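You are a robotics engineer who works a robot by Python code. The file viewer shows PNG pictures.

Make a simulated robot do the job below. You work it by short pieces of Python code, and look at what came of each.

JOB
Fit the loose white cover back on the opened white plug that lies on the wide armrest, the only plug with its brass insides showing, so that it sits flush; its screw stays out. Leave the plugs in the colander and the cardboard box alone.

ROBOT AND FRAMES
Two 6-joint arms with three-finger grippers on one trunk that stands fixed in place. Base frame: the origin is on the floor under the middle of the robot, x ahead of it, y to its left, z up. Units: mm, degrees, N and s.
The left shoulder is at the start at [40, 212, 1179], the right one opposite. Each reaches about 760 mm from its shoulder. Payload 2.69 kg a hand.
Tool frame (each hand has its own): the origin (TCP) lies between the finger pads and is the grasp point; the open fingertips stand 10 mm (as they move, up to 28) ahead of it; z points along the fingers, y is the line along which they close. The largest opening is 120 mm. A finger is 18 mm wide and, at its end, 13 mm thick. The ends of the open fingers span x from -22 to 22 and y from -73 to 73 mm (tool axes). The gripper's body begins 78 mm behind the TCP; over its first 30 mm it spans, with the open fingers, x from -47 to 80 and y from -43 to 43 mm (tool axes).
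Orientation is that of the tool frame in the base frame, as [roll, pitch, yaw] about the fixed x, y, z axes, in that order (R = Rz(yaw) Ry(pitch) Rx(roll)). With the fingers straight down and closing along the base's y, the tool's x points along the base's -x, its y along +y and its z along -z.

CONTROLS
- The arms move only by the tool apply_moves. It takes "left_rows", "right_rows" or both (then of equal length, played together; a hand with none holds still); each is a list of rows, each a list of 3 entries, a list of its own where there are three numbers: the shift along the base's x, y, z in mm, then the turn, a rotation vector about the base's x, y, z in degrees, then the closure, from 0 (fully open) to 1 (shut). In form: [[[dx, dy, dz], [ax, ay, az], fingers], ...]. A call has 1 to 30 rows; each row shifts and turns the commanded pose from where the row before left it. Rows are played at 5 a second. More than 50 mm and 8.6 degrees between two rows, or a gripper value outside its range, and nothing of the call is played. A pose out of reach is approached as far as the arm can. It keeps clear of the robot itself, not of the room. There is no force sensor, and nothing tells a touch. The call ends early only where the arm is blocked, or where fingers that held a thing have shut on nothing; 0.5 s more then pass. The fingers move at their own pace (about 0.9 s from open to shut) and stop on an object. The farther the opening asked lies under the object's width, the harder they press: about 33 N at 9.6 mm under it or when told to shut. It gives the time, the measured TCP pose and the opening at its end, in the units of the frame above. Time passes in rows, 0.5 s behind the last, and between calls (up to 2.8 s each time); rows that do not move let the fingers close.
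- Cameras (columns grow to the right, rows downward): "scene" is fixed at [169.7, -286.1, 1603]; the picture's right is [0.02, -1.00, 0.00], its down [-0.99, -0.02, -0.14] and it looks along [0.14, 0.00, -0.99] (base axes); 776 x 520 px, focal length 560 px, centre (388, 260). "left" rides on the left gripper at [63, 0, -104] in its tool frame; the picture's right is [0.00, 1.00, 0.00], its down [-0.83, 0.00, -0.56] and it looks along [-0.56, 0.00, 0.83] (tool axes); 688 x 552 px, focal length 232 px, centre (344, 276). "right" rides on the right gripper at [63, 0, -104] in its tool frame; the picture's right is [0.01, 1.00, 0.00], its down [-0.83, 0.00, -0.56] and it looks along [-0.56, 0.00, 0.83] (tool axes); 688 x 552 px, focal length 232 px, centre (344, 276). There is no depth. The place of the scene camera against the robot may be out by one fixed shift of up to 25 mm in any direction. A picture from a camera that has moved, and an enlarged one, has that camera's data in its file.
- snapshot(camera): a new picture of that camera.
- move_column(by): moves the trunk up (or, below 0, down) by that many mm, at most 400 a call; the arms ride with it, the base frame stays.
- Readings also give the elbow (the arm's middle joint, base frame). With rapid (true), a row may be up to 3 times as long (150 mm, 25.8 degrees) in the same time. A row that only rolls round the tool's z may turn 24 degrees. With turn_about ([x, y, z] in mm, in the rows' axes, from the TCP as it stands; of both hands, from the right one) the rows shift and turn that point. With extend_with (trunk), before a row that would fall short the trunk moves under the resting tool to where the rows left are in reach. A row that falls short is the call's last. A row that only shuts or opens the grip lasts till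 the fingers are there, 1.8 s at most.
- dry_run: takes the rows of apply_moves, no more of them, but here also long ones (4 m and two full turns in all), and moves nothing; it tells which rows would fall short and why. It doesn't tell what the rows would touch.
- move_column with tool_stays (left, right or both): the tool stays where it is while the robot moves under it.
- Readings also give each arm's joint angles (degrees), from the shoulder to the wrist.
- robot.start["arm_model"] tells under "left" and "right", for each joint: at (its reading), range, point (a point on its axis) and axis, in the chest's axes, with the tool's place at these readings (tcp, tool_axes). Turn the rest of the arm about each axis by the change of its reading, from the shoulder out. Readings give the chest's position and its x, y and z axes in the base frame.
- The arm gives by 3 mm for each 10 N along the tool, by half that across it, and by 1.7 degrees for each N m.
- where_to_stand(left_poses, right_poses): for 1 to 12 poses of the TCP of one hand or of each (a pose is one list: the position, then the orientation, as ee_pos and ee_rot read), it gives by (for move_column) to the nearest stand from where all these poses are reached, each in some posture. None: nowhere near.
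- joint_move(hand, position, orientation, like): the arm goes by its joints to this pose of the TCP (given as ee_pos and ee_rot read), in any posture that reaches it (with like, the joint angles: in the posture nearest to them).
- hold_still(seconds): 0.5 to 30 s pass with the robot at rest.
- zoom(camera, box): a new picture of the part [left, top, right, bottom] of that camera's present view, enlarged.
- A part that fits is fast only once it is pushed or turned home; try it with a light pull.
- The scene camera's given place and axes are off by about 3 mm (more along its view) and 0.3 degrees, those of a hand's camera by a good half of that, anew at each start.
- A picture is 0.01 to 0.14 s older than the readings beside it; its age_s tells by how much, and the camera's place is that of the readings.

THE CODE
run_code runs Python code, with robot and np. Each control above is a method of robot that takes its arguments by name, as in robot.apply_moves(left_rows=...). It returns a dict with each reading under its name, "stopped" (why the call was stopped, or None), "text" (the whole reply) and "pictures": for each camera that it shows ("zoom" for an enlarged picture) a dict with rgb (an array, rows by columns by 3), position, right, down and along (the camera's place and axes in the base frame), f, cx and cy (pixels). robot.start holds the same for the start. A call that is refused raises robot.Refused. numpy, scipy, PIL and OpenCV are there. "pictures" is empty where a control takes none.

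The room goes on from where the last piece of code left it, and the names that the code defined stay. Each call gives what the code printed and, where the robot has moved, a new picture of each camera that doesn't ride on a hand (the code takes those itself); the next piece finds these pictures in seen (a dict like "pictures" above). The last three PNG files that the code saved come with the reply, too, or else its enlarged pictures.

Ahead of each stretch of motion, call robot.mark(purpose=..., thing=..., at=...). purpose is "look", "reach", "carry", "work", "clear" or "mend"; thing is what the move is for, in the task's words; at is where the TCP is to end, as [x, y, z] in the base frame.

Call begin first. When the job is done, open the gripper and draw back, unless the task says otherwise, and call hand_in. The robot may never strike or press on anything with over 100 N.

Request:
begin()

```text
The code runs in /workdir/runs/start0.
t: 0.0
left_ee_pos: [351.8, 210.9, 757.3]
left_ee_rot: [-179.7, 0.2, -178.8]
left_finger_gap: 120.0
left_joint angles: [13.6, 4.2, 0.0, 97.9, 5.9, -112.2, 2.4]
left_elbow: [136.3, 234.1, 902.9]
right_ee_pos: [218.6, -317.1, 759.3]
right_ee_rot: [178.9, -0.8, -179.6]
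right_finger_gap: 119.7
right_joint angles: [-13.0, 30.5, 0.0, 125.6, 31.7, -109.5, 17.9]
right_elbow: [9.2, -361.8, 924.6]
trunk travel left (down, up): [-306.0, 192.0]
chest position: [-19.1, -23.7, 1183.7]
chest axes: [[0.9999, 0.0, 0.0163], [-0.0003, 0.9998, 0.02], [-0.0163, -0.02, 0.9997]]
at 0 s; pictures: scene
```

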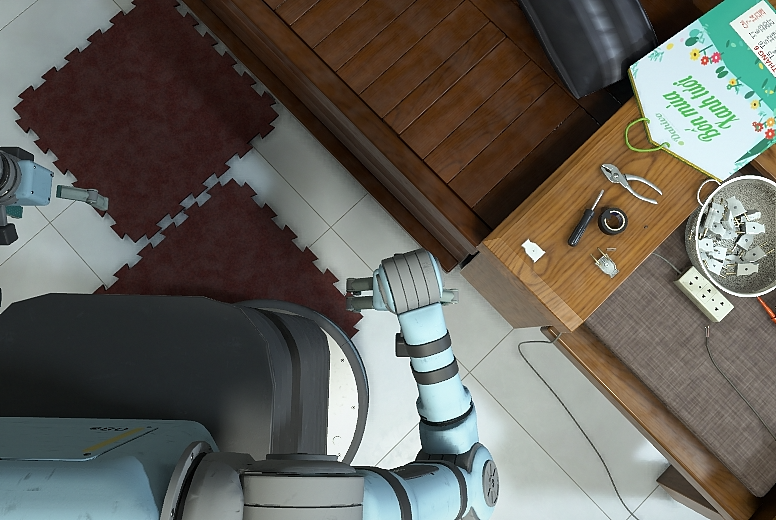

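```python
from PIL import Image
def sv(p,name): Image.fromarray(p['rgb']).save(name)
z1=robot.zoom(camera="scene",box=[500,190,650,300])['pictures']['zoom']; sv(z1,'a.png')
z2=robot.zoom(camera="scene",box=[513,230,553,270])['pictures']['zoom']; sv(z2,'b.png')
z3=robot.zoom(camera="scene",box=[582,240,630,286])['pictures']['zoom']; sv(z3,'c.png')
for z in (z1,z2,z3): print({k:(v if k!='rgb' else v.shape) for k,v in z.items()})
print(robot.start['arm_model'])
print(robot.start.keys())
```

```text
{'position': array([ 169.7, -286.1, 1603. ]), 'right': array([ 0.0208, -0.9998,  0.    ]), 'down': array([-0.9898, -0.0206, -0.1408]), 'along': array([ 0.1408,  0.0029, -0.99  ]), 'f': 2646.8, 'cx': -496.0, 'cy': 330.9, 'age_s': 0.074, 'rgb': (520, 776, 3)}
{'position': array([ 169.7, -286.1, 1603. ]), 'right': array([ 0.0208, -0.9998,  0.    ]), 'down': array([-0.9898, -0.0206, -0.1408]), 'along': array([ 0.1408,  0.0029, -0.99  ]), 'f': 7278.8, 'cx': -1497.0, 'cy': 390.0, 'age_s': 0.074, 'rgb': (520, 776, 3)}
{'position': array([ 169.7, -286.1, 1603. ]), 'right': array([ 0.0208, -0.9998,  0.    ]), 'down': array([-0.9898, -0.0206, -0.1408]), 'along': array([ 0.1408,  0.0029, -0.99  ]), 'f': 6329.4, 'cx': -2076.3, 'cy': 226.1, 'age_s': 0.074, 'rgb': (520, 776, 3)}
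{'left': {'at': [13.57, 4.15, 0.0, 97.88, 5.94, -112.18, 2.42], 'range': [[-66.0, 170.0], [-23.0, 147.0], [0.0, 0.0], [2.0, 144.0], [-164.0, 164.0], [-115.0, 115.0], [-172.0, 172.0]], 'point': [[59.1, 170.9, -8.8], [59.1, 235.5, -10.1], [78.3, 240.2, -95.8], [150.1, 251.2, -289.7], [231.4, 252.5, -288.9], [383.6, 252.1, -232.0], [381.9, 249.5, -286.9]], 'axis': [[0.0003, -0.9998, 0.02], [0.9758, 0.0047, 0.2187], [0.0, 0.0, 0.0], [0.0162, -0.9986, -0.0507], [-0.9367, 0.0026, -0.3502], [-0.0201, -0.9987, 0.0464], [0.0298, 0.0458, 0.9985]], 'slides': [False, False, False, False, False, False, False], 'tcp': [377.0, 242.0, -452.1], 'tool_axes': [[-0.9993, -0.0208, 0.0308], [-0.0221, 0.9987, -0.0452], [-0.0298, -0.0458, -0.9985]]}, 'right': {'at': [-12.98, 30.45, 0.0, 125.58, 31.73, -109.51, 17.9], 'range': [[-66.0, 170.0], [-23.0, 147.0], [0.0, 0.0], [2.0, 144.0], [-164.0, 164.0], [-115.0, 115.0], [-172.0, 172.0]], 'point': [[59.2, -123.8, -2.9], [59.3, -188.5, -1.6], [41.0, -234.5, -74.3], [25.4, -342.1, -250.6], [106.0, -331.0, -251.3], [253.8, -282.1, -204.9], [251.2, -283.3, -259.8]], 'axis': [[0.0003, -0.9998, 0.02], [-0.9707, 0.0045, 0.2404], [0.0, 0.0, 0.0], [0.1222, -0.852, 0.5091], [0.91, 0.301, 0.2853], [0.3123, -0.95, 0.0059], [-0.0467, -0.0216, -0.9987]], 'slides': [False, False, False, False, False, False, False], 'tcp': [243.5, -286.8, -425.0], 'tool_axes': [[-0.9989, -0.0045, 0.0468], [-0.0055, 0.9998, -0.0213], [-0.0467, -0.0216, -0.9987]]}}
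dict_keys(['stopped', 'text', 't', 'left_ee_pos', 'left_ee_rot', 'left_finger_gap', 'left_joint angles', 'left_elbow', 'right_ee_pos', 'right_ee_rot', 'right_finger_gap', 'right_joint angles', 'right_elbow', 'trunk travel left (down, up)', 'chest position', 'chest axes', 'pictures', 'arm_model'])
at 0 s; pictures: a.png, b.png, c.png
```

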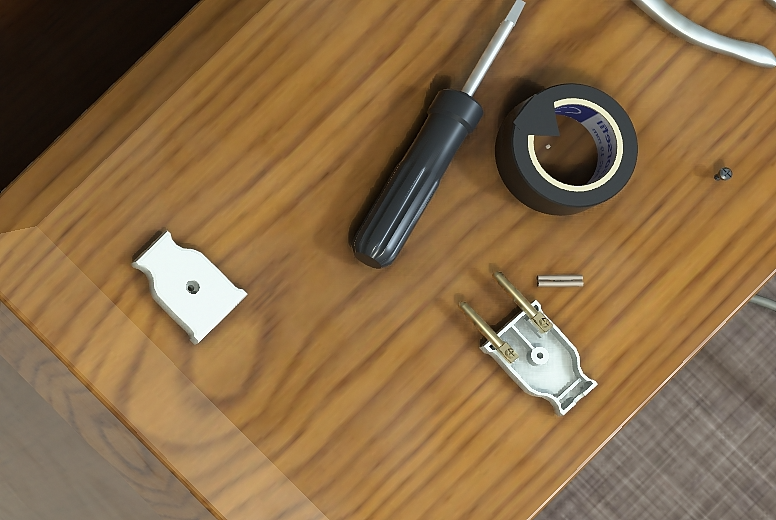

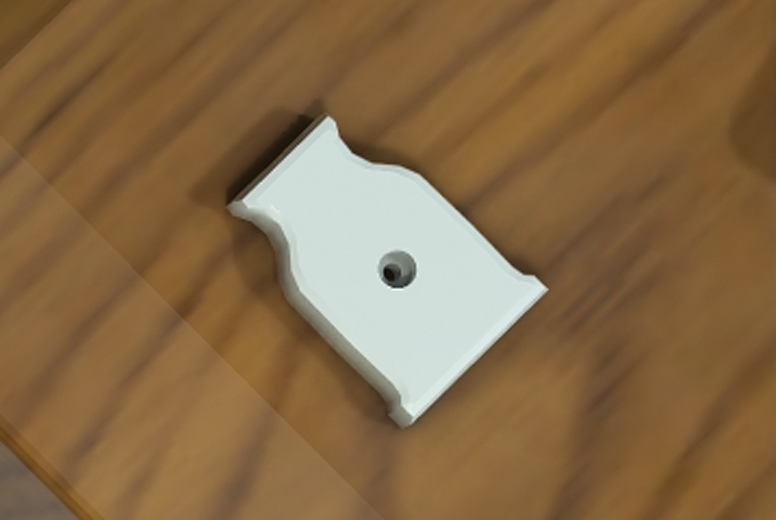

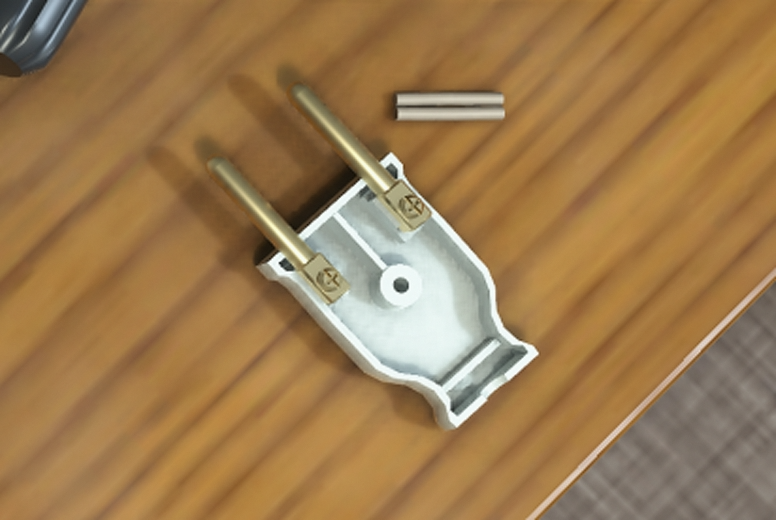

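```python
import cv2
from scipy.spatial.transform import Rotation as Rot
r0=robot.snapshot(camera="right")['pictures']['right']; sv(r0,'a.png')
l0=robot.snapshot(camera="left")['pictures']['left']; sv(l0,'b.png')
print({k:(v if k!='rgb' else v.shape) for k,v in r0.items()})
def ray(p,u,v):
    d=p['along']+p['right']*(u-p['cx'])/p['f']+p['down']*(v-p['cy'])/p['f']
    return np.array(p['position'],float),d/np.linalg.norm(d)
def onz(p,u,v,z):
    o,d=ray(p,u,v); return o+d*(z-o[2])/d[2]
def proj(p,X):
    d=np.array(X,float)-p['position']; w=d@p['along']
    return np.stack([p['cx']+p['f']*(d@p['right'])/w,p['cy']+p['f']*(d@p['down'])/w],-1)
def tri(obs):
    A=np.zeros((3,3));b=np.zeros(3)
    for p,u,v in obs:
        o,d=ray(p,u,v);M=np.eye(3)-np.outer(d,d);A+=M;b+=M@o
    X=np.linalg.solve(A,b)
    return X,[np.linalg.norm(np.cross(X-ray(p,u,v)[0],ray(p,u,v)[1])) for p,u,v in obs]
```

```text
{'position': array([ 156.1, -320.2,  863.9]), 'right': array([-0.0099,  0.9998,  0.0181]), 'down': array([ 0.8387, -0.0015,  0.5446]), 'along': array([ 0.5445,  0.0206, -0.8385]), 'f': 231.9, 'cx': 344.0, 'cy': 276.0, 'age_s': 0.051, 'rgb': (552, 688, 3)}
at 0 s; pictures: a.png, b.png
```

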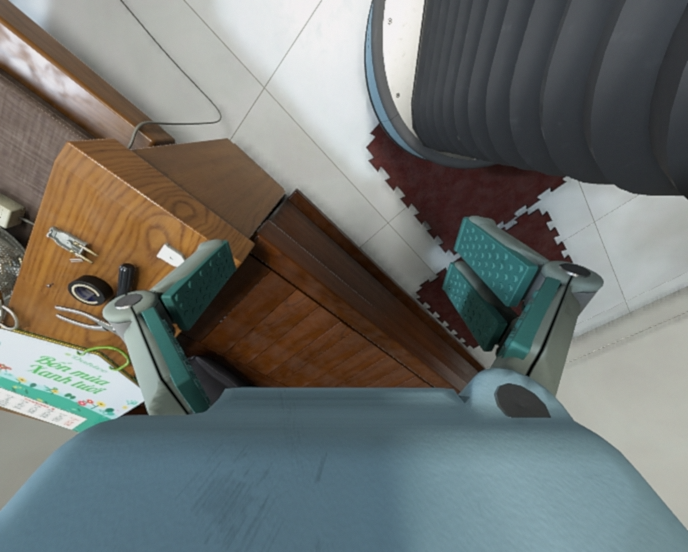

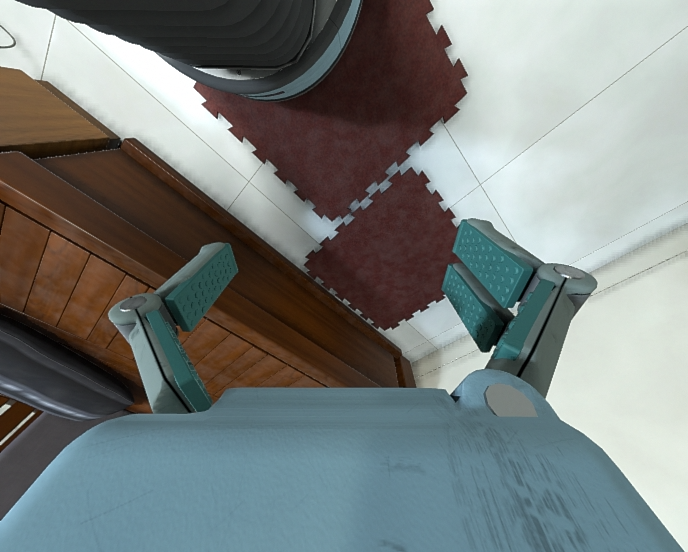

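```python
ra=robot.zoom(camera="right",box=[140,230,200,280])['pictures']['zoom']; sv(ra,'a.png')
rb=robot.zoom(camera="right",box=[35,215,110,275])['pictures']['zoom']; sv(rb,'b.png')
rc=robot.zoom(camera="right",box=[420,195,620,375])['pictures']['zoom']; sv(rc,'c.png')
```

```text
at 0 s; pictures: a.png, b.png, c.png
```

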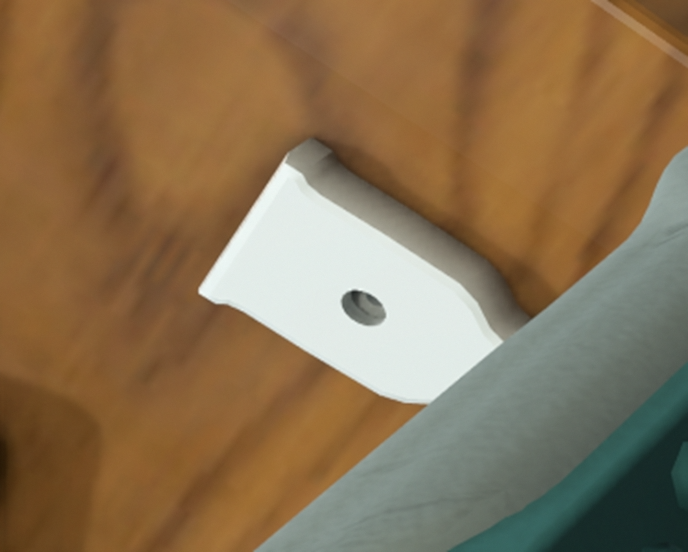

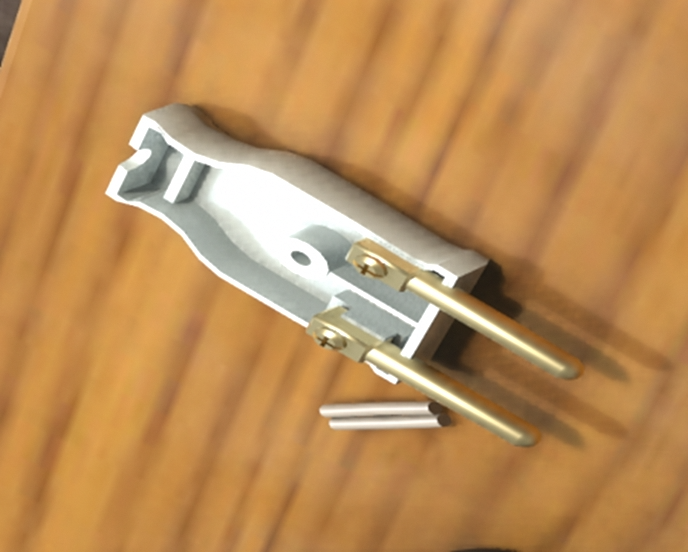

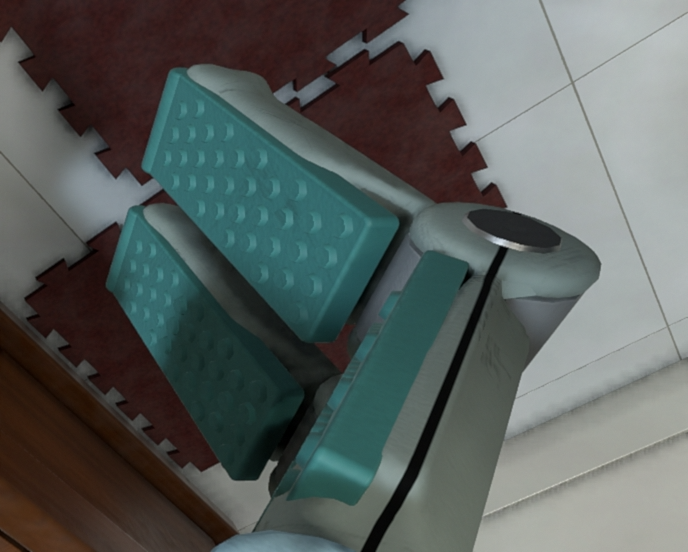

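```python
np.set_printoptions(precision=2,suppress=True)
print('cover hole',tri([(z2,397,269),(ra,363.5,307)]))
print('cover corner',tri([(z2,548,290),(ra,199,291)]))
print('cover corner2',tri([(z2,410,424),(ra,286,160)]))
print('plug boss',tri([(z3,401,285),(rb,301,258)]))
print('plug tail corner far',tri([(z3,537,351),(rb,107,190)]))
print('plug tail corner near',tri([(z3,457,425),(rb,144,116)]))
print('plug front corner far',tri([(z3,392,153),(rb,396,383)]))
print('plug front corner near',tri([(z3,262,262),(rb,454,279)]))
print('pin tip',tri([(z3,298,88),(rb,532,441)]))
print('pin tip',tri([(z3,212,160),(rb,578,374)]))
```

```text
cover hole (array([ 334.06, -565.49,  552.27]), [np.float64(10.606240024018238), np.float64(10.606240024018192)])
cover corner (array([ 331.42, -586.85,  552.51]), [np.float64(10.237622321957026), np.float64(10.237622321957014)])
cover corner2 (array([ 310.79, -565.46,  555.18]), [np.float64(10.17600090130227), np.float64(10.17600090130237)])
plug boss (array([ 308.12, -699.56,  557.1 ]), [np.float64(9.645350988090708), np.float64(9.645350988090787)])
plug tail corner far (array([ 297.21, -721.42,  557.19]), [np.float64(9.786848671415894), np.float64(9.786848671415902)])
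plug tail corner near (array([ 284.68, -706.91,  558.42]), [np.float64(9.424032192161484), np.float64(9.42403219216142)])
plug front corner far (array([ 330.74, -700.03,  555.32]), [np.float64(9.76699757196719), np.float64(9.766997571967261)])
plug front corner near (array([ 311.06, -676.28,  558.76]), [np.float64(9.982379575464465), np.float64(9.982379575464465)])
pin tip (array([ 341.73, -685.3 ,  554.55]), [np.float64(9.790893552154436), np.float64(9.79089355215443)])
pin tip (array([ 328.94, -670.05,  555.52]), [np.float64(9.834613052645215), np.float64(9.834613052645313)])
at 0 s; pictures: none, as the robot has not moved
```

```python
fa=robot.zoom(camera="right",box=[150,228,270,338])['pictures']['zoom']; sv(fa,'a.png')
fb=robot.zoom(camera="right",box=[420,205,540,301])['pictures']['zoom']; sv(fb,'b.png')
fs=robot.zoom(camera="scene",box=[335,245,470,335])['pictures']['zoom']; sv(fs,'c.png')
```

```text
at 0 s; pictures: a.png, b.png, c.png
```

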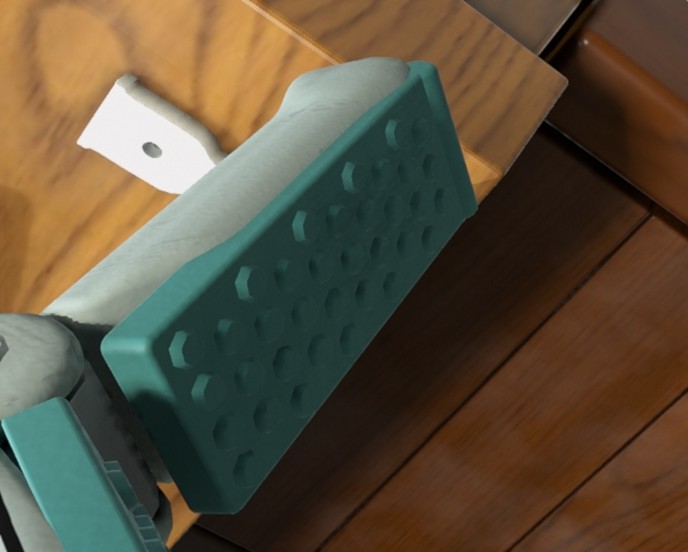

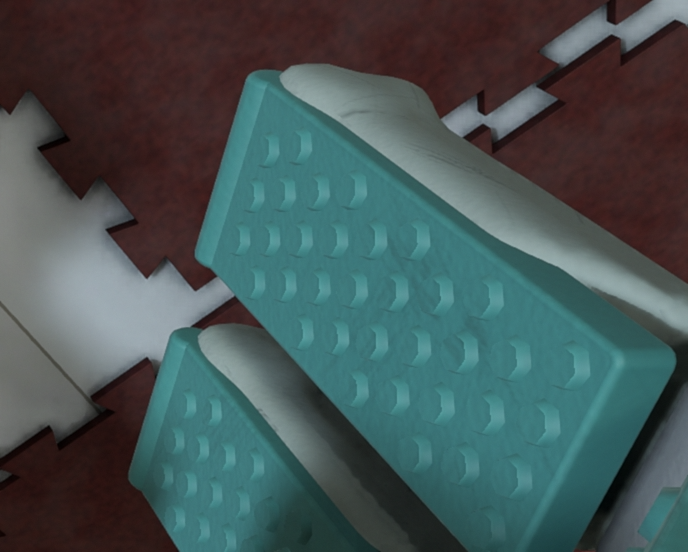

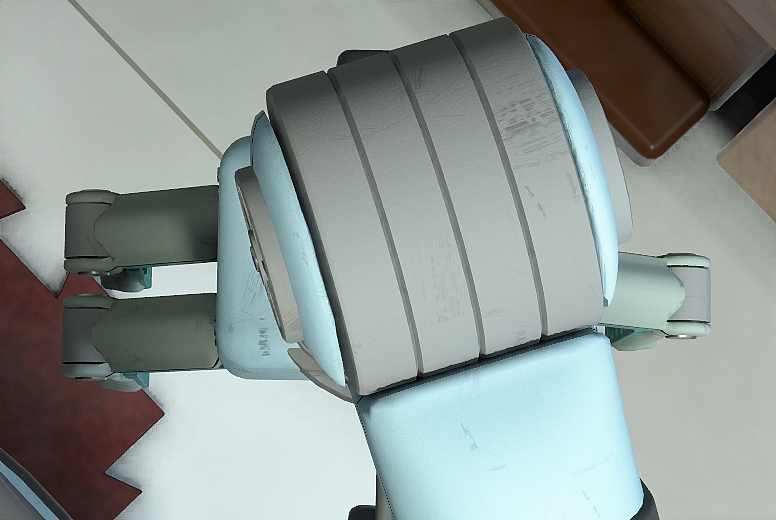

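```python
def Rm(rpy): return Rot.from_euler('xyz',rpy,degrees=True).as_matrix()
P0=np.array(robot.start['right_ee_pos']);R0=Rm(robot.start['right_ee_rot'])
def totool(p,P,R):
    q=dict(p); q['position']=R.T@(p['position']-P)
    for k in('right','down','along'): q[k]=R.T@p[k]
    return q
def onax(p,u,v,ax,val):
    o,d=ray(p,u,v); return o+d*(val-o[ax])/d[ax]
ta=totool(fa,P0,R0);tb=totool(fb,P0,R0)
np.set_printoptions(precision=4)
print({k:v for k,v in ta.items() if k!='rgb'})
np.set_printoptions(precision=2)
for uv in [(434,65),(478,208),(425,92),(466,216),(153,348),(240,512)]: print('single',uv,onax(ta,*uv,1,-60))
for uv in [(249,73),(195,260),(268,92),(213,266),(618,358)]: print('dbl1',uv,onax(tb,*uv,1,60))
for uv in [(172,331),(128,482)]: print('dbl2',uv,onax(tb,*uv,1,60))
# outline of the cover & plug in scene (z guess 553)
for uv in [(548,290),(410,424),(403,428),(327,115),(227,207),(397,269),(418,172),(522,275),(536,277),(300,292),(398,392)]: print(uv,onz(z2,*uv,553))
```

```text
{'position': array([  63.9745,   -0.672 , -103.7489]), 'right': array([0.0032, 1.    , 0.0011]), 'down': array([-0.831 ,  0.0033, -0.5563]), 'along': array([-0.5563,  0.0008,  0.831 ]), 'f': 1163.7, 'cx': 1016.4, 'cy': 240.9, 'age_s': 0.051}
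single (434, 65) [ 12.7  -60.     4.73]
single (478, 208) [ -4.65 -60.     4.93]
single (425, 92) [ 11.22 -60.     1.59]
single (466, 216) [ -3.87 -60.     2.08]
single (153, 348) [ 13.11 -60.   -41.37]
single (240, 512) [ -3.06 -60.   -41.3 ]
dbl1 (249, 73) [23.29 60.   10.73]
dbl1 (195, 260) [ 4.9  60.   10.41]
dbl1 (268, 92) [23.03 60.    6.72]
dbl1 (213, 266) [ 6.08 60.    6.93]
dbl1 (618, 358) [ 24.    60.   -38.52]
dbl2 (172, 331) [-3.2  60.   10.74]
dbl2 (128, 482) [-21.86  60.    10.52]
(548, 290) [ 339.99 -581.22  553.  ]
(410, 424) [ 319.81 -560.76  553.  ]
(403, 428) [ 319.2  -559.73  553.  ]
(327, 115) [ 365.27 -549.34  553.  ]
(227, 207) [ 351.3  -534.52  553.  ]
(397, 269) [ 342.63 -559.23  553.  ]
(418, 172) [ 357.08 -562.53  553.  ]
(522, 275) [ 342.13 -577.47  553.  ]
(536, 277) [ 341.87 -579.51  553.  ]
(300, 292) [ 338.94 -545.02  553.  ]
(398, 392) [ 324.48 -559.09  553.  ]
at 0 s; pictures: none, as the robot has not moved
```

```python
K=P0+R0@np.array([0,0,-45.])
a=onz(fs,65.5,228,K[2]-1.5);b=onz(fs,63,337,K[2]-1.5);c=onz(fs,711,294,K[2]+1.5)
mid=((a+b)/2+c)/2
print(K,a,b,c,mid,'shift',K-mid)
def sh(p,s):
    q=dict(p);q['position']=p['position']+s;return q
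for sz in(-10,0,10):
    s=(K-mid)+ (mid-fs['position'])/(mid-fs['position'])[2]*sz
    print(s,tri([(sh(z2,s),397,269),(ra,363.5,307)]),tri([(sh(z3,s),401,285),(rb,301,258)]))
la=robot.zoom(camera="left",box=[0,50,150,170])['pictures']['zoom']; sv(la,'a.png')
sl=robot.zoom(camera="scene",box=[0,140,135,250])['pictures']['zoom']; sv(sl,'b.png')
```

```text
[ 219.23 -317.96  804.29] [ 246.88 -224.8   802.79] [ 219.7  -225.03  802.79] [ 233.5  -385.56  805.79] [ 233.39 -305.24  804.29] shift [-14.16 -12.72   0.  ]
[-13.36 -12.96 -10.  ] (array([ 326.48, -570.56,  552.53]), [np.float64(1.48852175476507), np.float64(1.488521754765058)]) (array([ 301.77, -706.88,  553.72]), [np.float64(1.1360139557737037), np.float64(1.136013955773652)])
[-14.16 -12.72   0.  ] (array([ 328.2 , -573.69,  548.89]), [np.float64(1.1654990125022215), np.float64(1.1654990125022586)]) (array([ 303.29, -712.  ,  549.73]), [np.float64(0.7684189063971448), np.float64(0.7684189063971149)])
[-14.96 -12.48  10.  ] (array([ 329.91, -576.81,  545.25]), [np.float64(0.8424762702393952), np.float64(0.8424762702393856)]) (array([ 304.81, -717.11,  545.74]), [np.float64(0.4008238570206176), np.float64(0.4008238570205793)])
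at 0 s; pictures: a.png, b.png
```

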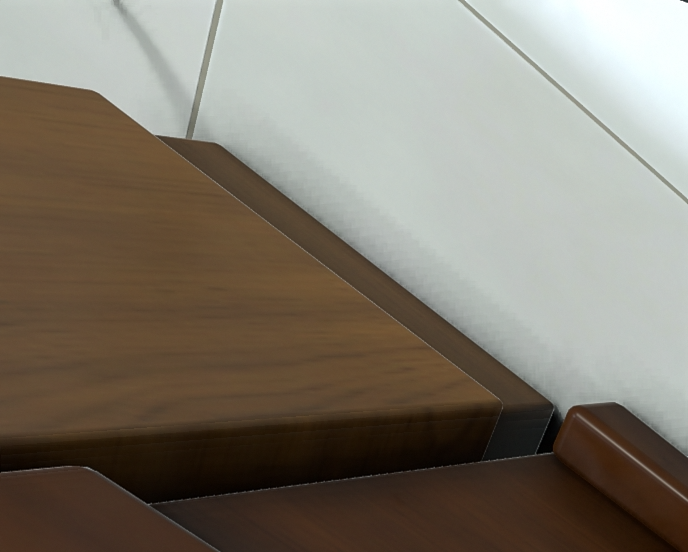

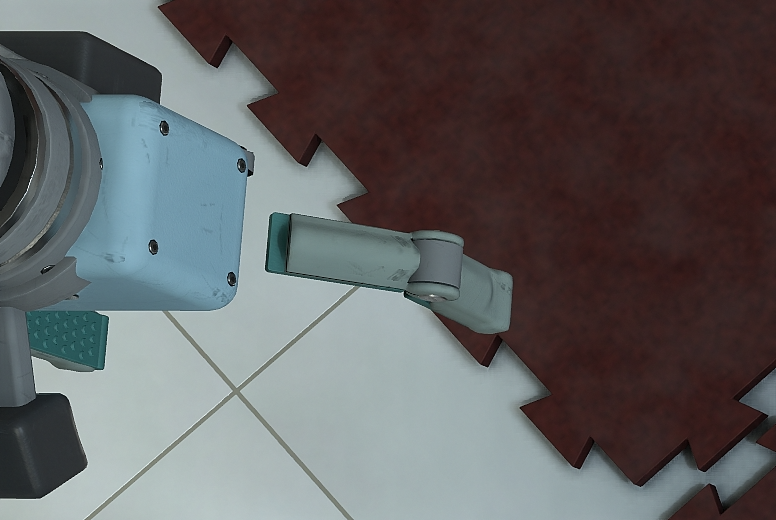

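```python
PL=np.array(robot.start['left_ee_pos']);RL=Rm(robot.start['left_ee_rot'])
obs=[(sl,109,316,PL+RL@np.array([4,61.3,10])),(sl,104,370,PL+RL@np.array([22,61.3,10])),(fs,*proj(fs,mid),K),(fs,*proj(fs,mid),K)]
A=np.zeros((3,3));b=np.zeros(3)
for p,u,v,X in obs:
    o,d=ray(p,u,v);M=np.eye(3)-np.outer(d,d);A+=M;b+=M@(X-o)
S=np.linalg.solve(A,b);print(S)
print(tri([(sh(z2,S),397,269),(ra,363.5,307)]),tri([(sh(z3,S),401,285),(rb,301,258)]))
def Rdown(yaw): return Rm([180,0,yaw])
def rows_path(Ps,Rs,gs):
    rows=[]
    for i in range(1,len(Ps)):
        rv=Rot.from_matrix(Rs[i]@Rs[i-1].T).as_rotvec(degrees=True)
        rows.append([[float(x) for x in Ps[i]-Ps[i-1]],[float(x) for x in rv],float(gs[i])])
    return rows
Pc=np.array([333,-567,570.]);Pp=np.array([296,-716,578.])
Ps=[P0,Pc+[0,0,70],Pc,Pc+[0,0,50],(Pc+Pp)/2+[0,0,60],Pp+[0,0,40],Pp]
Rs=[R0,Rdown(225),Rdown(225),Rdown(225),Rdown(134),Rdown(43),Rdown(43)]
print(robot.dry_run(right_rows=rows_path(Ps,Rs,[0.5]*7))['text'])
print(robot.where_to_stand(right_poses=[[*Pc,180,0,-135],[*Pp,180,0,43]])['text'])
```

```text
[-14.51 -12.69  -7.07]
(array([ 326.16, -570.83,  552.5 ]), [np.float64(1.0765107286295432), np.float64(1.0765107286295583)]) (array([ 301.59, -707.82,  553.11]), [np.float64(0.6382701849172678), np.float64(0.6382701849172541)])
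right hand would fall short: row 1, 2, 3, 4, 5, 6 (row 1: the arm is stretched; short by 25.0 mm and 4.0 degrees; no clear posture reaches the last pose from here; with extend_with the robot looks for a place from which the rows are in reach)
by: None
at 0 s; pictures: scene
```

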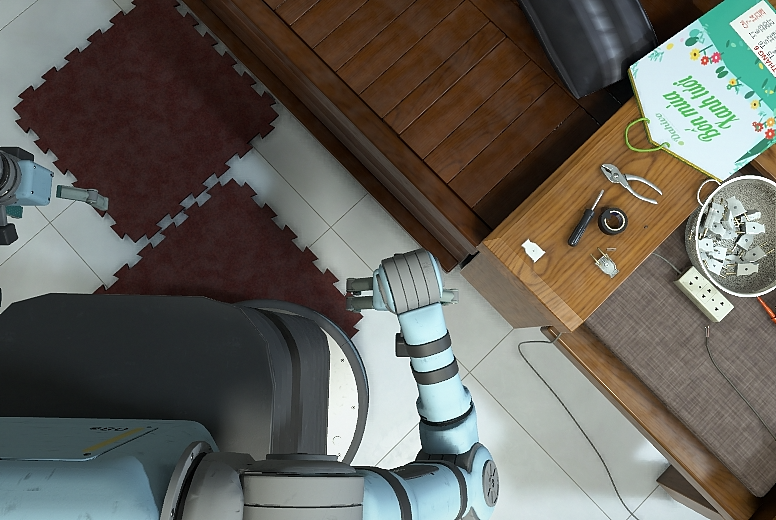

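```python
AM=robot.start['arm_model']['right']
C0=np.array(robot.start['chest position']);CA=np.array(robot.start['chest axes']).T
print(CA)
def fk(q,dz=0,allp=False):
    T=np.eye(4);pts=[]
    for i in range(7):
        p=np.array(AM['point'][i]);a=np.array(AM['axis'][i])
        pts.append((T@np.r_[p,1])[:3])
        if np.linalg.norm(a)<.5: continue
        R=Rot.from_rotvec(a/np.linalg.norm(a)*np.radians(q[i]-AM['at'][i])).as_matrix()
        M=np.eye(4);M[:3,:3]=R;M[:3,3]=p-R@p;T=T@M
    P=(T@np.r_[AM['tcp'],1])[:3];R=T[:3,:3]@np.array(AM['tool_axes']).T
    if allp: return [C0+[0,0,dz]+CA@x for x in pts+[P]]
    return C0+[0,0,dz]+CA@P,CA@R
print(fk(AM['at']),P0)
print(np.array(fk(AM['at'],allp=True)))
for e in (2,10,20,30,40,60):
    q=list(AM['at']);q[3]=e;pp=fk(q,allp=True);print(e,np.linalg.norm(pp[5]-pp[1]))
for name,pose in [('cover',[*Pc,180,0,-135]),('plug',[*Pp,180,0,43]),('plug',[*Pp,180,0,133]),('plug',[*Pp,180,0,-137])]:
    print(name,robot.where_to_stand(right_poses=[pose])['text'])
rad=np.array([256,-504,0.]);rad/=np.linalg.norm(rad)
for d in (10,20,30,40,50,60):
    print(d,robot.where_to_stand(right_poses=[[*(Pp-rad*d),180,0,43]])['text'])
for t in (3,6,9,12,15,20):
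    R=Rot.from_rotvec(np.cross([0,0,-1],rad)*np.radians(t)).as_matrix()@Rdown(43)
    print(t,robot.where_to_stand(right_poses=[[*(Pp-rad*26*np.sin(np.radians(t))),*Rot.from_matrix(R).as_euler('xyz',degrees=True)]])['text'])
```

```text
[[ 1.   -0.   -0.02]
 [ 0.    1.   -0.02]
 [ 0.02  0.02  1.  ]]
(array([ 231.39, -301.94,  757.06]), array([[-1.  , -0.01, -0.03],
       [-0.01,  1.  , -0.  ],
       [ 0.03, -0.  , -1.  ]])) [ 218.6 -317.1  759.3]
[[  40.18 -147.42 1179.29]
 [  40.28 -212.13 1179.3 ]
 [  23.18 -256.67 1105.4 ]
 [  10.48 -360.72  926.75]
 [  91.08 -349.61  927.58]
 [ 238.1  -301.65  977.36]
 [ 236.39 -301.75  922.41]
 [ 231.39 -301.94  757.06]]
2 533.0517206140136
10 534.9862280551245
20 533.7766425201124
30 528.5466045487419
40 519.337189186652
60 489.30101903678883
cover by: -300.0
plug by: None
plug by: None
plug by: None
10 by: None
20 by: None
30 by: None
40 by: None
50 by: None
60 by: None
3 by: None
6 by: None
9 by: None
12 by: None
15 by: None
20 by: -300.0
at 0 s; pictures: scene
```

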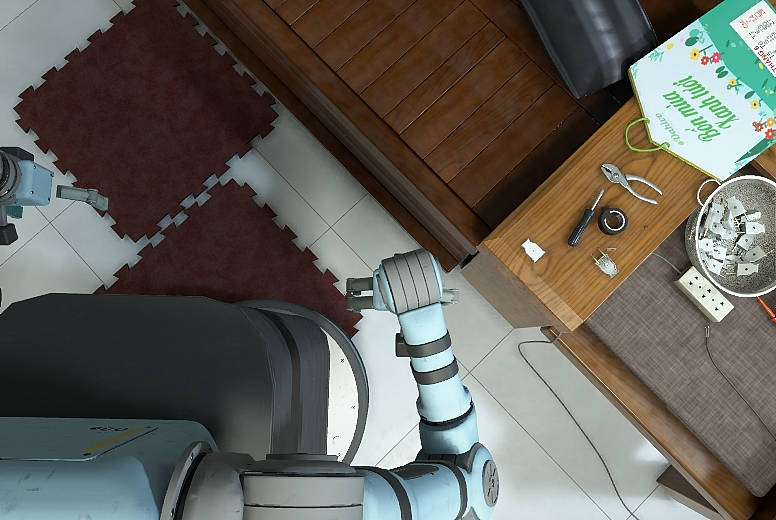

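```python
up=CA@np.array([0,0,304.])
def test(P,R):
    Ps=[P0,Pc+up+[0,0,30],(Pc+Pp)/2+up+[0,0,40],P+up]
    Rs=[R0,Rdown(225),Rdown(134),R]
    return robot.dry_run(right_rows=rows_path(Ps,Rs,[0.5]*4))['text']
for d in (0,10,20,30,40,50,60):
    print('d',d,test(Pp-rad*d,Rdown(43)))
for t in (2,4,6,8,10,12,15):
    R=Rot.from_rotvec(np.cross([0,0,-1],rad)*np.radians(t)).as_matrix()@Rdown(43)
    print('t',t,test(Pp-rad*26*np.sin(np.radians(t)),R))
```

```text
d 0 right hand would fall short: row 3 (row 3: the arm is stretched; short by 54.0 mm and 57.0 degrees; no clear posture reaches the last pose from here; it does with the tool turned by [-30.0, 1.0, 0.0] degrees about the base axes; with extend_with the robot looks for a place from which the rows are in reach)
d 10 right hand would fall short: row 3 (row 3: the arm is stretched; short by 44.0 mm and 49.0 degrees; no clear posture reaches the last pose from here; it does with the tool turned by [-30.0, 1.0, 0.0] degrees about the base axes; with extend_with the robot looks for a place from which the rows are in reach)
d 20 right hand would fall short: row 3 (row 3: the arm is stretched; short by 33.0 mm and 40.0 degrees; no clear posture reaches the last pose from here; it does with the tool turned by [-30.0, 1.0, 0.0] degrees about the base axes; with extend_with the robot looks for a place from which the rows are in reach)
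d 30 right hand would fall short: row 3 (row 3: the arm is stretched; short by 19.0 mm and 25.0 degrees; no clear posture reaches the last pose from here; it does with the tool turned by [-11.0, -10.0, 0.0] degrees about the base axes; with extend_with the robot looks for a place from which the rows are in reach)
d 40 every row is in reach
d 50 every row is in reach
d 60 every row is in reach
t 2 right hand would fall short: row 3 (row 3: the arm is stretched; short by 48.0 mm and 50.0 degrees; no clear posture reaches the last pose from here; it does with the tool turned by [-30.0, 1.0, 0.0] degrees about the base axes; with extend_with the robot looks for a place from which the rows are in reach)
t 4 right hand would fall short: row 3 (row 3: the arm is stretched; short by 41.0 mm and 43.0 degrees; no clear posture reaches the last pose from here; it does with the tool turned by [-30.0, 1.0, -1.0] degrees about the base axes; with extend_with the robot looks for a place from which the rows are in reach)
t 6 right hand would fall short: row 3 (row 3: the arm is stretched; short by 29.0 mm and 31.0 degrees; no clear posture reaches the last pose from here; it does with the tool turned by [-30.0, 1.0, -1.0] degrees about the base axes; with extend_with the robot looks for a place from which the rows are in reach)
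t 8 right hand would fall short: row 3 (row 3: the arm is stretched; short by 13.0 mm and 13.0 degrees; the last pose is in reach with the trunk moved by -50.0 mm; with extend_with the robot looks for a place from which the rows are in reach)
t 10 every row is in reach
t 12 every row is in reach
t 15 every row is in reach
at 0 s; pictures: scene
```

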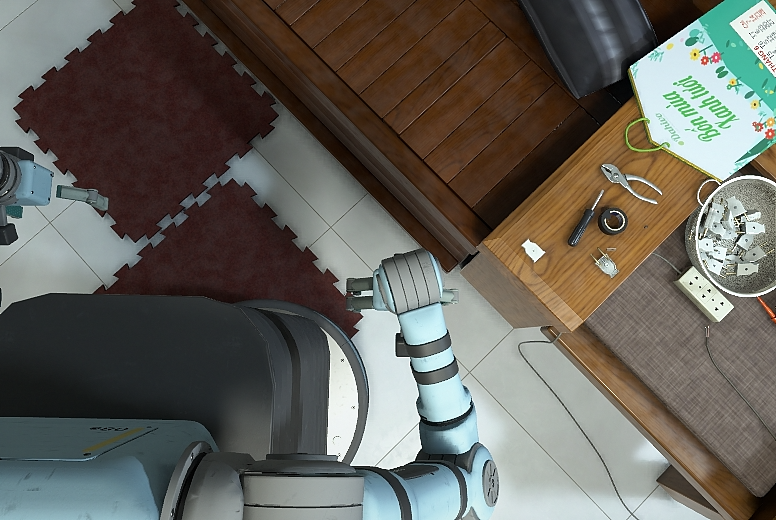

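```python
z2s=sh(z2,S);z3s=sh(z3,S)
def T(*o):
    X,r=tri(o);return X,round(float(r[0]),2)
print('cover hole',T((z2s,397,269),(ra,363.5,307)))
print('cover corner',T((z2s,548,290),(ra,199,291)))
print('cover corner2',T((z2s,410,424),(ra,286,160)))
print('plug boss',T((z3s,401,285),(rb,301,258)))
print('plug tail corner far',T((z3s,537,351),(rb,107,190)))
print('plug tail corner near',T((z3s,457,425),(rb,144,116)))
print('plug front corner far',T((z3s,392,153),(rb,396,383)))
print('plug front corner near',T((z3s,268,262),(rb,454,279)))
print('pin tip',T((z3s,298,88),(rb,532,441)))
print('pin tip',T((z3s,212,160),(rb,578,374)))
print('screw',T((z3s,413,205),(rb,327,339)))
print('screw',T((z3s,331,279),(rb,366,268)))
def crop(p,box,k,name):
    im=Image.fromarray(p['rgb']).crop(box);im=im.resize((im.width*k,im.height*k),Image.BICUBIC);im.save(name)
crop(rb,(280,200,520,400),4,'a.png')
crop(ra,(180,120,420,320),4,'b.png')
crop(z3,(235,130,475,330),4,'c.png')
```

```text
cover hole (array([ 326.16, -570.83,  552.5 ]), 1.08)
cover corner (array([ 323.9, -592.7,  551.7]), 0.76)
cover corner2 (array([ 303.62, -571.89,  553.35]), 0.74)
plug boss (array([ 301.59, -707.82,  553.11]), 0.64)
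plug tail corner far (array([ 290.78, -730.27,  552.63]), 0.93)
plug tail corner near (array([ 278.34, -716.21,  553.23]), 0.63)
plug front corner far (array([ 323.92, -707.35,  552.48]), 0.61)
plug front corner near (array([ 304.82, -685.58,  553.94]), 0.71)
pin tip (array([ 334.68, -692.04,  552.41]), 0.53)
pin tip (array([ 322.07, -677.18,  552.84]), 0.6)
screw (array([ 314.57, -709.39,  555.57]), 0.79)
screw (array([ 301.84, -695.04,  556.29]), 0.71)
at 0 s; pictures: a.png, b.png, c.png
```

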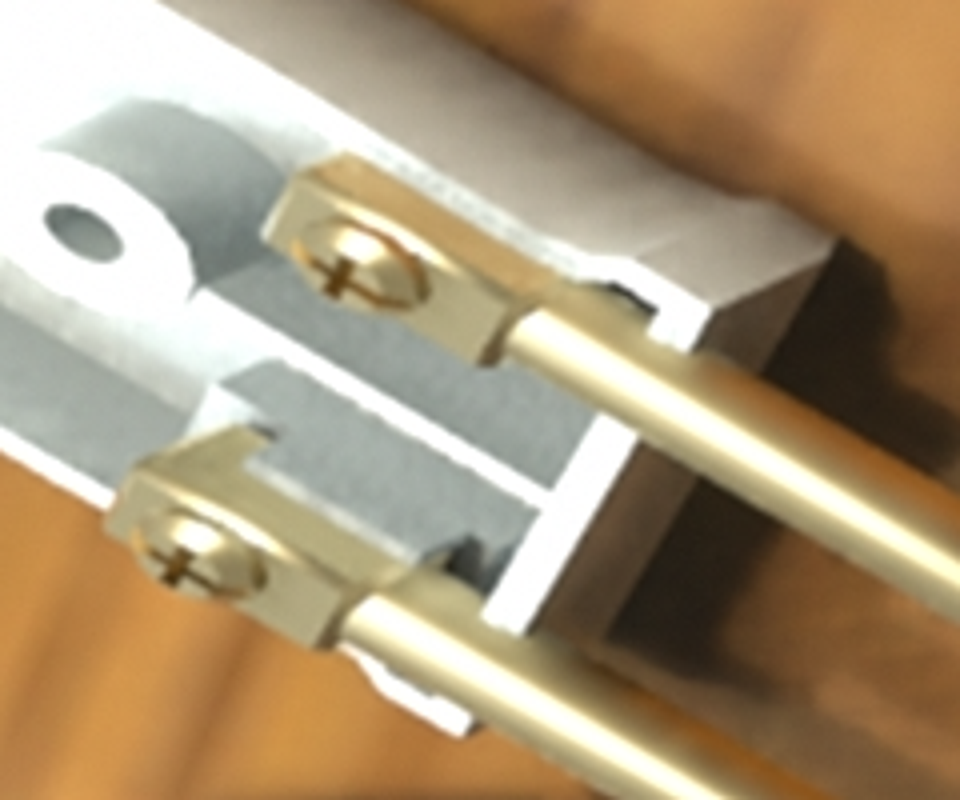

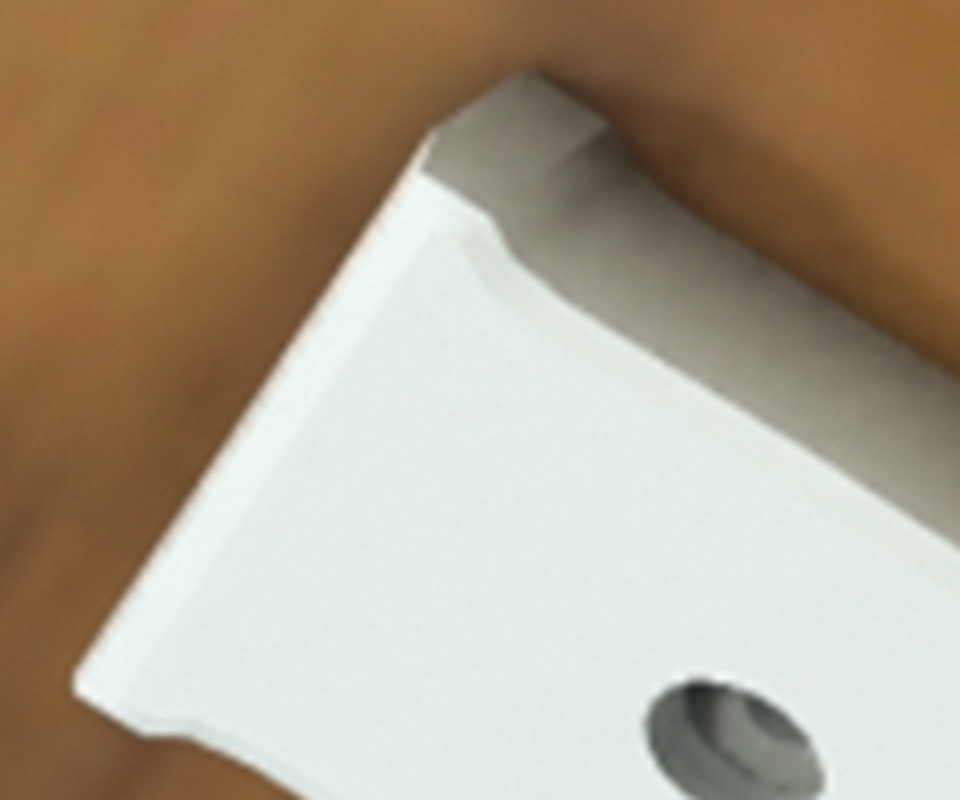

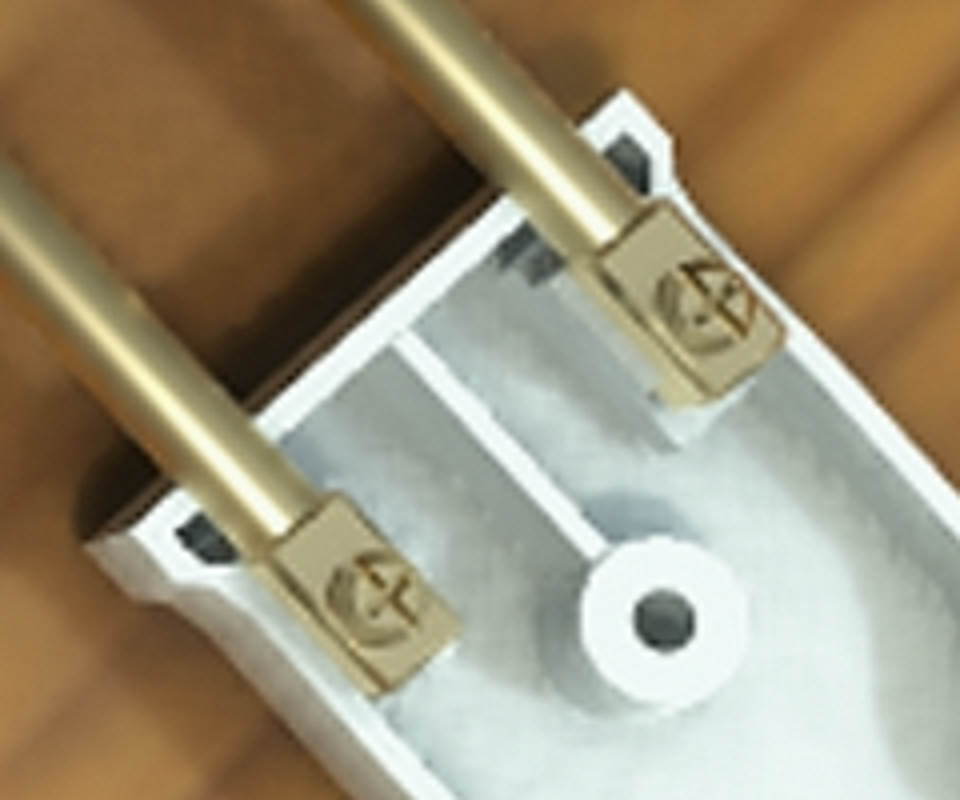

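```python
def height(p,top,bot,ztop):
    X=onz(p,*top,ztop)
    hs=np.arange(0,15,.05);e=[np.linalg.norm(proj(p,X-[0,0,h])-bot) for h in hs]
    return hs[np.argmin(e)],min(e)
print('plug',height(rb,(280+714/4,200+310/4),(280+838/4,200+237/4),553))
print('cover corner',height(ra,(180+420/4,120+172/4),(180+525/4,120+70/4),552))
print('cover side',height(ra,(180+490/4,120+215/4),(180+608/4,120+122/4),552))
# floor lines
def refine_line(p,a,b,w=4,n=60):
    g=cv2.GaussianBlur(cv2.cvtColor(p['rgb'],cv2.COLOR_RGB2GRAY).astype(np.float32),(0,0),0.7)
    a=np.array(a,float);b=np.array(b,float);t=(b-a)/np.linalg.norm(b-a);nn=np.array([-t[1],t[0]])
    from scipy.ndimage import map_coordinates
    pts=[]
    for s in np.linspace(0,1,n):
        c=a+(b-a)*s;o=np.arange(-w,w+.01,.1);q=c+o[:,None]*nn
        v=map_coordinates(g,[q[:,1],q[:,0]],order=3,mode='nearest');pts.append(q[np.argmin(v)])
    D=np.array([ray(p,u+.5,v+.5)[1] for u,v in pts]);keep=np.ones(len(D),bool)
    for it in range(4):
        N=np.linalg.svd(D[keep])[2][-1];r=abs(D@N);keep=r<max(2.5*np.median(r),1e-4)
    return N,np.median(r)*p['f']
f1=robot.zoom(camera="right",box=[110,0,470,290])['pictures']['zoom'];sv(f1,'a.png')
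f2=robot.zoom(camera="left",box=[400,0,688,300])['pictures']['zoom'];sv(f2,'b.png')
f3=robot.zoom(camera="left",box=[0,0,420,360])['pictures']['zoom'];sv(f3,'c.png')
```

```text
plug (np.float64(5.6000000000000005), np.float64(3.0976634640770357))
cover corner (np.float64(6.300000000000001), np.float64(6.060392591019457))
cover side (np.float64(6.6000000000000005), np.float64(2.0677261013118358))
at 0 s; pictures: a.png, b.png, c.png
```

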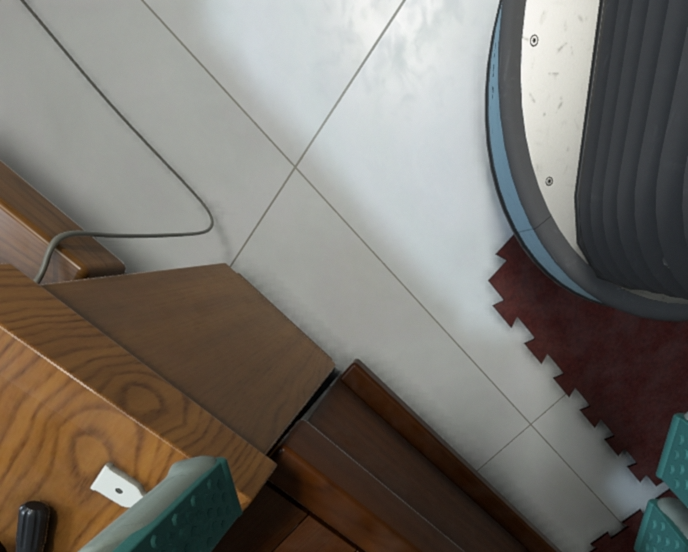

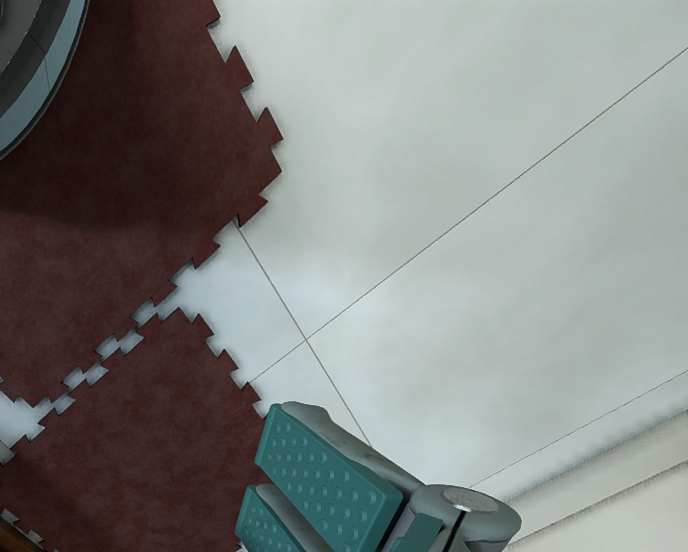

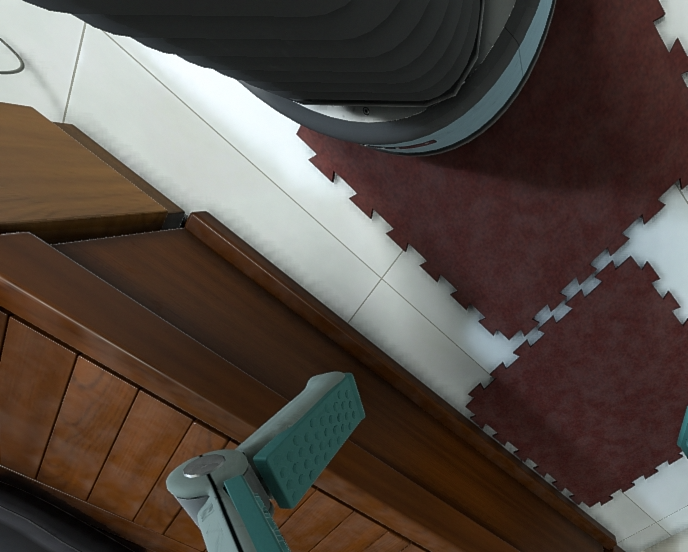

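```python
A1=refine_line(f2,(255,380),(680,54),w=5);A2=refine_line(f2,(478,483),(682,374),w=4);A3=refine_line(f3,(352,318),(400,254),w=4);A4=refine_line(f3,(82,25),(65,117),w=4)
B1=refine_line(f2,(241,232),(368,440),w=4);B2=refine_line(f3,(112,39),(485,369),w=4)
print([x[1] for x in(A1,A2,A3,A4,B1,B2)])
dA=np.linalg.svd(np.array([A1[0],A2[0],A3[0]*.3,A4[0]*.4]))[2][-1];dB=np.cross(B1[0],B2[0]);dB/=np.linalg.norm(dB)
n=np.cross(dA,dB);print(dA*100,dB*100,dA@dB,n/n[2]*100)
```

```text
[np.float64(0.027083666340361388), np.float64(0.04953009183001132), np.float64(0.03151623143694175), np.float64(0.010927728187756329), np.float64(0.02856722559644957), np.float64(0.028365355689806596)]
[-70.62  70.8    0.55] [-70.82 -70.6   -0.41] 0.00019774834901089338 [  0.1   -0.68 100.  ]
at 0 s; pictures: none, as the robot has not moved
```

```python
from scipy.optimize import least_squares
OFF=P0-CA@fk(AM['at'])[0];print(OFF)
def fkw(q,dz=0):
    P,R=fk(q,dz);return CA@P+OFF,CA@R
def ik(P,R,q0,dz):
    idx=[0,1,3,4,5,6]
    def f(x):
        q=np.zeros(7);q[idx]=x;p,r=fkw(q,dz)
        return np.r_[p-P,Rot.from_matrix(r@R.T).as_rotvec()*300]
    lo=[-66,-23,12,-400,-400,-400];hi=[170,147,144,400,400,400]
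    s=least_squares(f,np.clip(np.array(q0,float)[idx],np.array(lo)+.1,np.array(hi)-.1),bounds=(lo,hi));q=np.zeros(7);q[idx]=s.x
    return q,round(float(np.linalg.norm(s.fun)),2)
def lean(dirdeg,t):
    d=np.array([np.cos(np.radians(dirdeg)),np.sin(np.radians(dirdeg)),0]);return Rot.from_rotvec(np.cross([0,0,-1],d)*np.radians(t)).as_matrix()
tip=np.array([303.8,-714.7,557.])
for t in (9,10,11,12,14,16):
    for yaw,j7 in((312,-170),(132,0)):
        R=lean(-48,t)@Rdown(yaw);print(t,yaw,ik(tip-R[:,2]*26,R,[50,60,0,40,70,-70,j7],-305))
tipc=np.array([326,-570,550.])
for yaw,j7 in((135,20),(315,-150),(225,-60)):
    R=lean(135,11 if yaw!=225 else 0)@Rdown(yaw);print('cover',yaw,ik(tipc-R[:,2]*26,R,[50,60,0,40,70,-70,j7],-305))
```

```text
[-0.52 -0.08  4.73]
9 312 (array([  44.32,   63.78,    0.  ,   32.04,   39.04,  -86.63, -181.99]), 0.0)
9 132 (array([ 44.28,  63.81,   0.  ,  32.06,  39.09, -86.63,  -1.99]), 0.0)
10 312 (array([  39.28,   65.02,    0.  ,   36.51,   43.34,  -86.35, -179.32]), 0.0)
10 132 (array([ 39.24,  65.04,   0.  ,  36.53,  43.38, -86.34,   0.69]), 0.0)
11 312 (array([  34.78,   66.26,    0.  ,   40.27,   47.12,  -85.56, -176.85]), 0.0)
11 132 (array([ 34.73,  66.28,   0.  ,  40.28,  47.17, -85.55,   3.15]), 0.0)
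12 312 (array([  30.56,   67.52,    0.  ,   43.57,   50.58,  -84.4 , -174.51]), 0.0)
12 132 (array([ 30.51,  67.55,   0.  ,  43.58,  50.62, -84.38,   5.49]), 0.0)
14 312 (array([  22.5 ,   70.2 ,    0.  ,   49.25,   56.87,  -81.15, -170.08]), 0.0)
14 132 (array([ 22.45,  70.22,   0.  ,  49.26,  56.92, -81.13,   9.92]), 0.0)
16 312 (array([  14.47,   73.18,    0.  ,   54.12,   62.72,  -76.79, -165.83]), 0.0)
16 132 (array([ 14.4 ,  73.21,   0.  ,  54.12,  62.77, -76.76,  14.18]), 0.0)
cover 135 (array([  42.59,   52.82,    0.  ,   48.9 ,   37.97, -113.48,   13.02]), 0.0)
cover 315 (array([  42.63,   52.8 ,    0.  ,   48.87,   37.93, -113.48, -166.98]), 0.0)
cover 225 (array([  21.93,   61.85,    0.  ,   73.41,   55.86, -104.08,  -60.31]), 0.0)
at 0 s; pictures: none, as the robot has not moved
```

```python
for d in (30,35,40):print(d,ik(Pp-rad*d,Rdown(43),[50,60,0,40,70,-70,80],-304))
def dry(Ps,Rs): return robot.dry_run(right_rows=rows_path(Ps,Rs,[0.6]*len(Ps)))['text']
tipp=np.array([299.0,-709.3,556.5])
for t in (7,7.5,8,8.5,9,10):
    R=lean(-48,t)@Rdown(132);P=tipp-R[:,2]*26
    print(t,ik(P,R,[50,60,0,40,70,-70,0],-304),dry([P0,P+up+[0,20,30],P+up],[R0,R,R]))
for by in (304,280,260):
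    u_=CA@np.array([0,0,by*1.]);R=lean(135,10)@Rdown(315);P=tipc-R[:,2]*26
    print(by,ik(P,R,[50,60,0,40,70,-70,-150],-by),dry([P0,P+u_+[0,30,10],P+u_+[0,0,20],P+u_],[R0,Rdown(270),R,R]))
s1=robot.zoom(camera="scene",box=[0,190,110,232])['pictures']['zoom']; sv(s1,'a.png')
s2=robot.zoom(camera="left",box=[185,232,250,284])['pictures']['zoom']; sv(s2,'b.png')
s3=robot.zoom(camera="left",box=[440,210,505,262])['pictures']['zoom']; sv(s3,'c.png')
```

```text
30 (array([ 52.2 ,  61.87,   0.  ,  23.88,  31.35, -92.82,  83.08]), 0.0)
35 (array([ 44.49,  63.32,   0.  ,  31.68,  38.37, -95.22,  87.07]), 0.0)
40 (array([ 38.77,  64.67,   0.  ,  37.19,  43.7 , -96.29,  90.41]), 0.0)
7 (array([ 45.97,  63.39,   0.  ,  30.41,  37.53, -88.19,  -2.87]), 0.0) right hand would fall short: row 1, 2 (row 1: the arm can't take that pose from this posture; short by 299.0 mm and 36.0 degrees; the last pose is in reach with the trunk moved by -50.0 mm; with extend_with the robot looks for a place from which the rows are in reach)
7.5 (array([ 43.2 ,  64.02,   0.  ,  32.97,  39.95, -88.25,  -1.44]), 0.0) right hand would fall short: row 1, 2 (row 1: the arm can't take that pose from this posture; short by 300.0 mm and 36.0 degrees; the last pose is in reach with the trunk moved by -50.0 mm; with extend_with the robot looks for a place from which the rows are in reach)
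8 (array([ 40.66,  64.64,   0.  ,  35.25,  42.16, -88.13,  -0.09]), 0.0) right hand would fall short: row 1, 2 (row 1: the arm can't take that pose from this posture; short by 300.0 mm and 36.0 degrees; another posture of the arm reaches the last pose; with extend_with the robot looks for a place from which the rows are in reach)
8.5 (array([ 38.28,  65.27,   0.  ,  37.31,  44.22, -87.87,   1.2 ]), 0.0) right hand would fall short: row 1, 2 (row 1: the arm can't take that pose from this posture; short by 300.0 mm and 36.0 degrees; another posture of the arm reaches the last pose; with extend_with the robot looks for a place from which the rows are in reach)
9 (array([ 36.01,  65.89,   0.  ,  39.22,  46.16, -87.5 ,   2.44]), 0.0) right hand would fall short: row 1, 2 (row 1: the arm can't take that pose from this posture; short by 301.0 mm and 36.0 degrees; another posture of the arm reaches the last pose; with extend_with the robot looks for a place from which the rows are in reach)
10 (array([ 31.7 ,  67.16,   0.  ,  42.67,  49.79, -86.45,   4.82]), 0.0) right hand would fall short: row 1, 2 (row 1: the arm can't take that pose from this posture; short by 299.0 mm and 36.0 degrees; another posture of the arm reaches the last pose; with extend_with the robot looks for a place from which the rows are in reach)
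304 (array([  40.45,   53.48,    0.  ,   51.61,   40.  , -113.04, -165.34]), 0.0) every row is in reach
280 (array([  39.15,   52.11,    0.  ,   48.67,   39.19, -109.1 , -166.51]), 0.0) every row is in reach
260 (array([  38.73,   50.77,    0.  ,   45.41,   38.03, -105.64, -167.86]), 0.0) every row is in reach
at 0 s; pictures: scene, a.png, b.png, c.png
```

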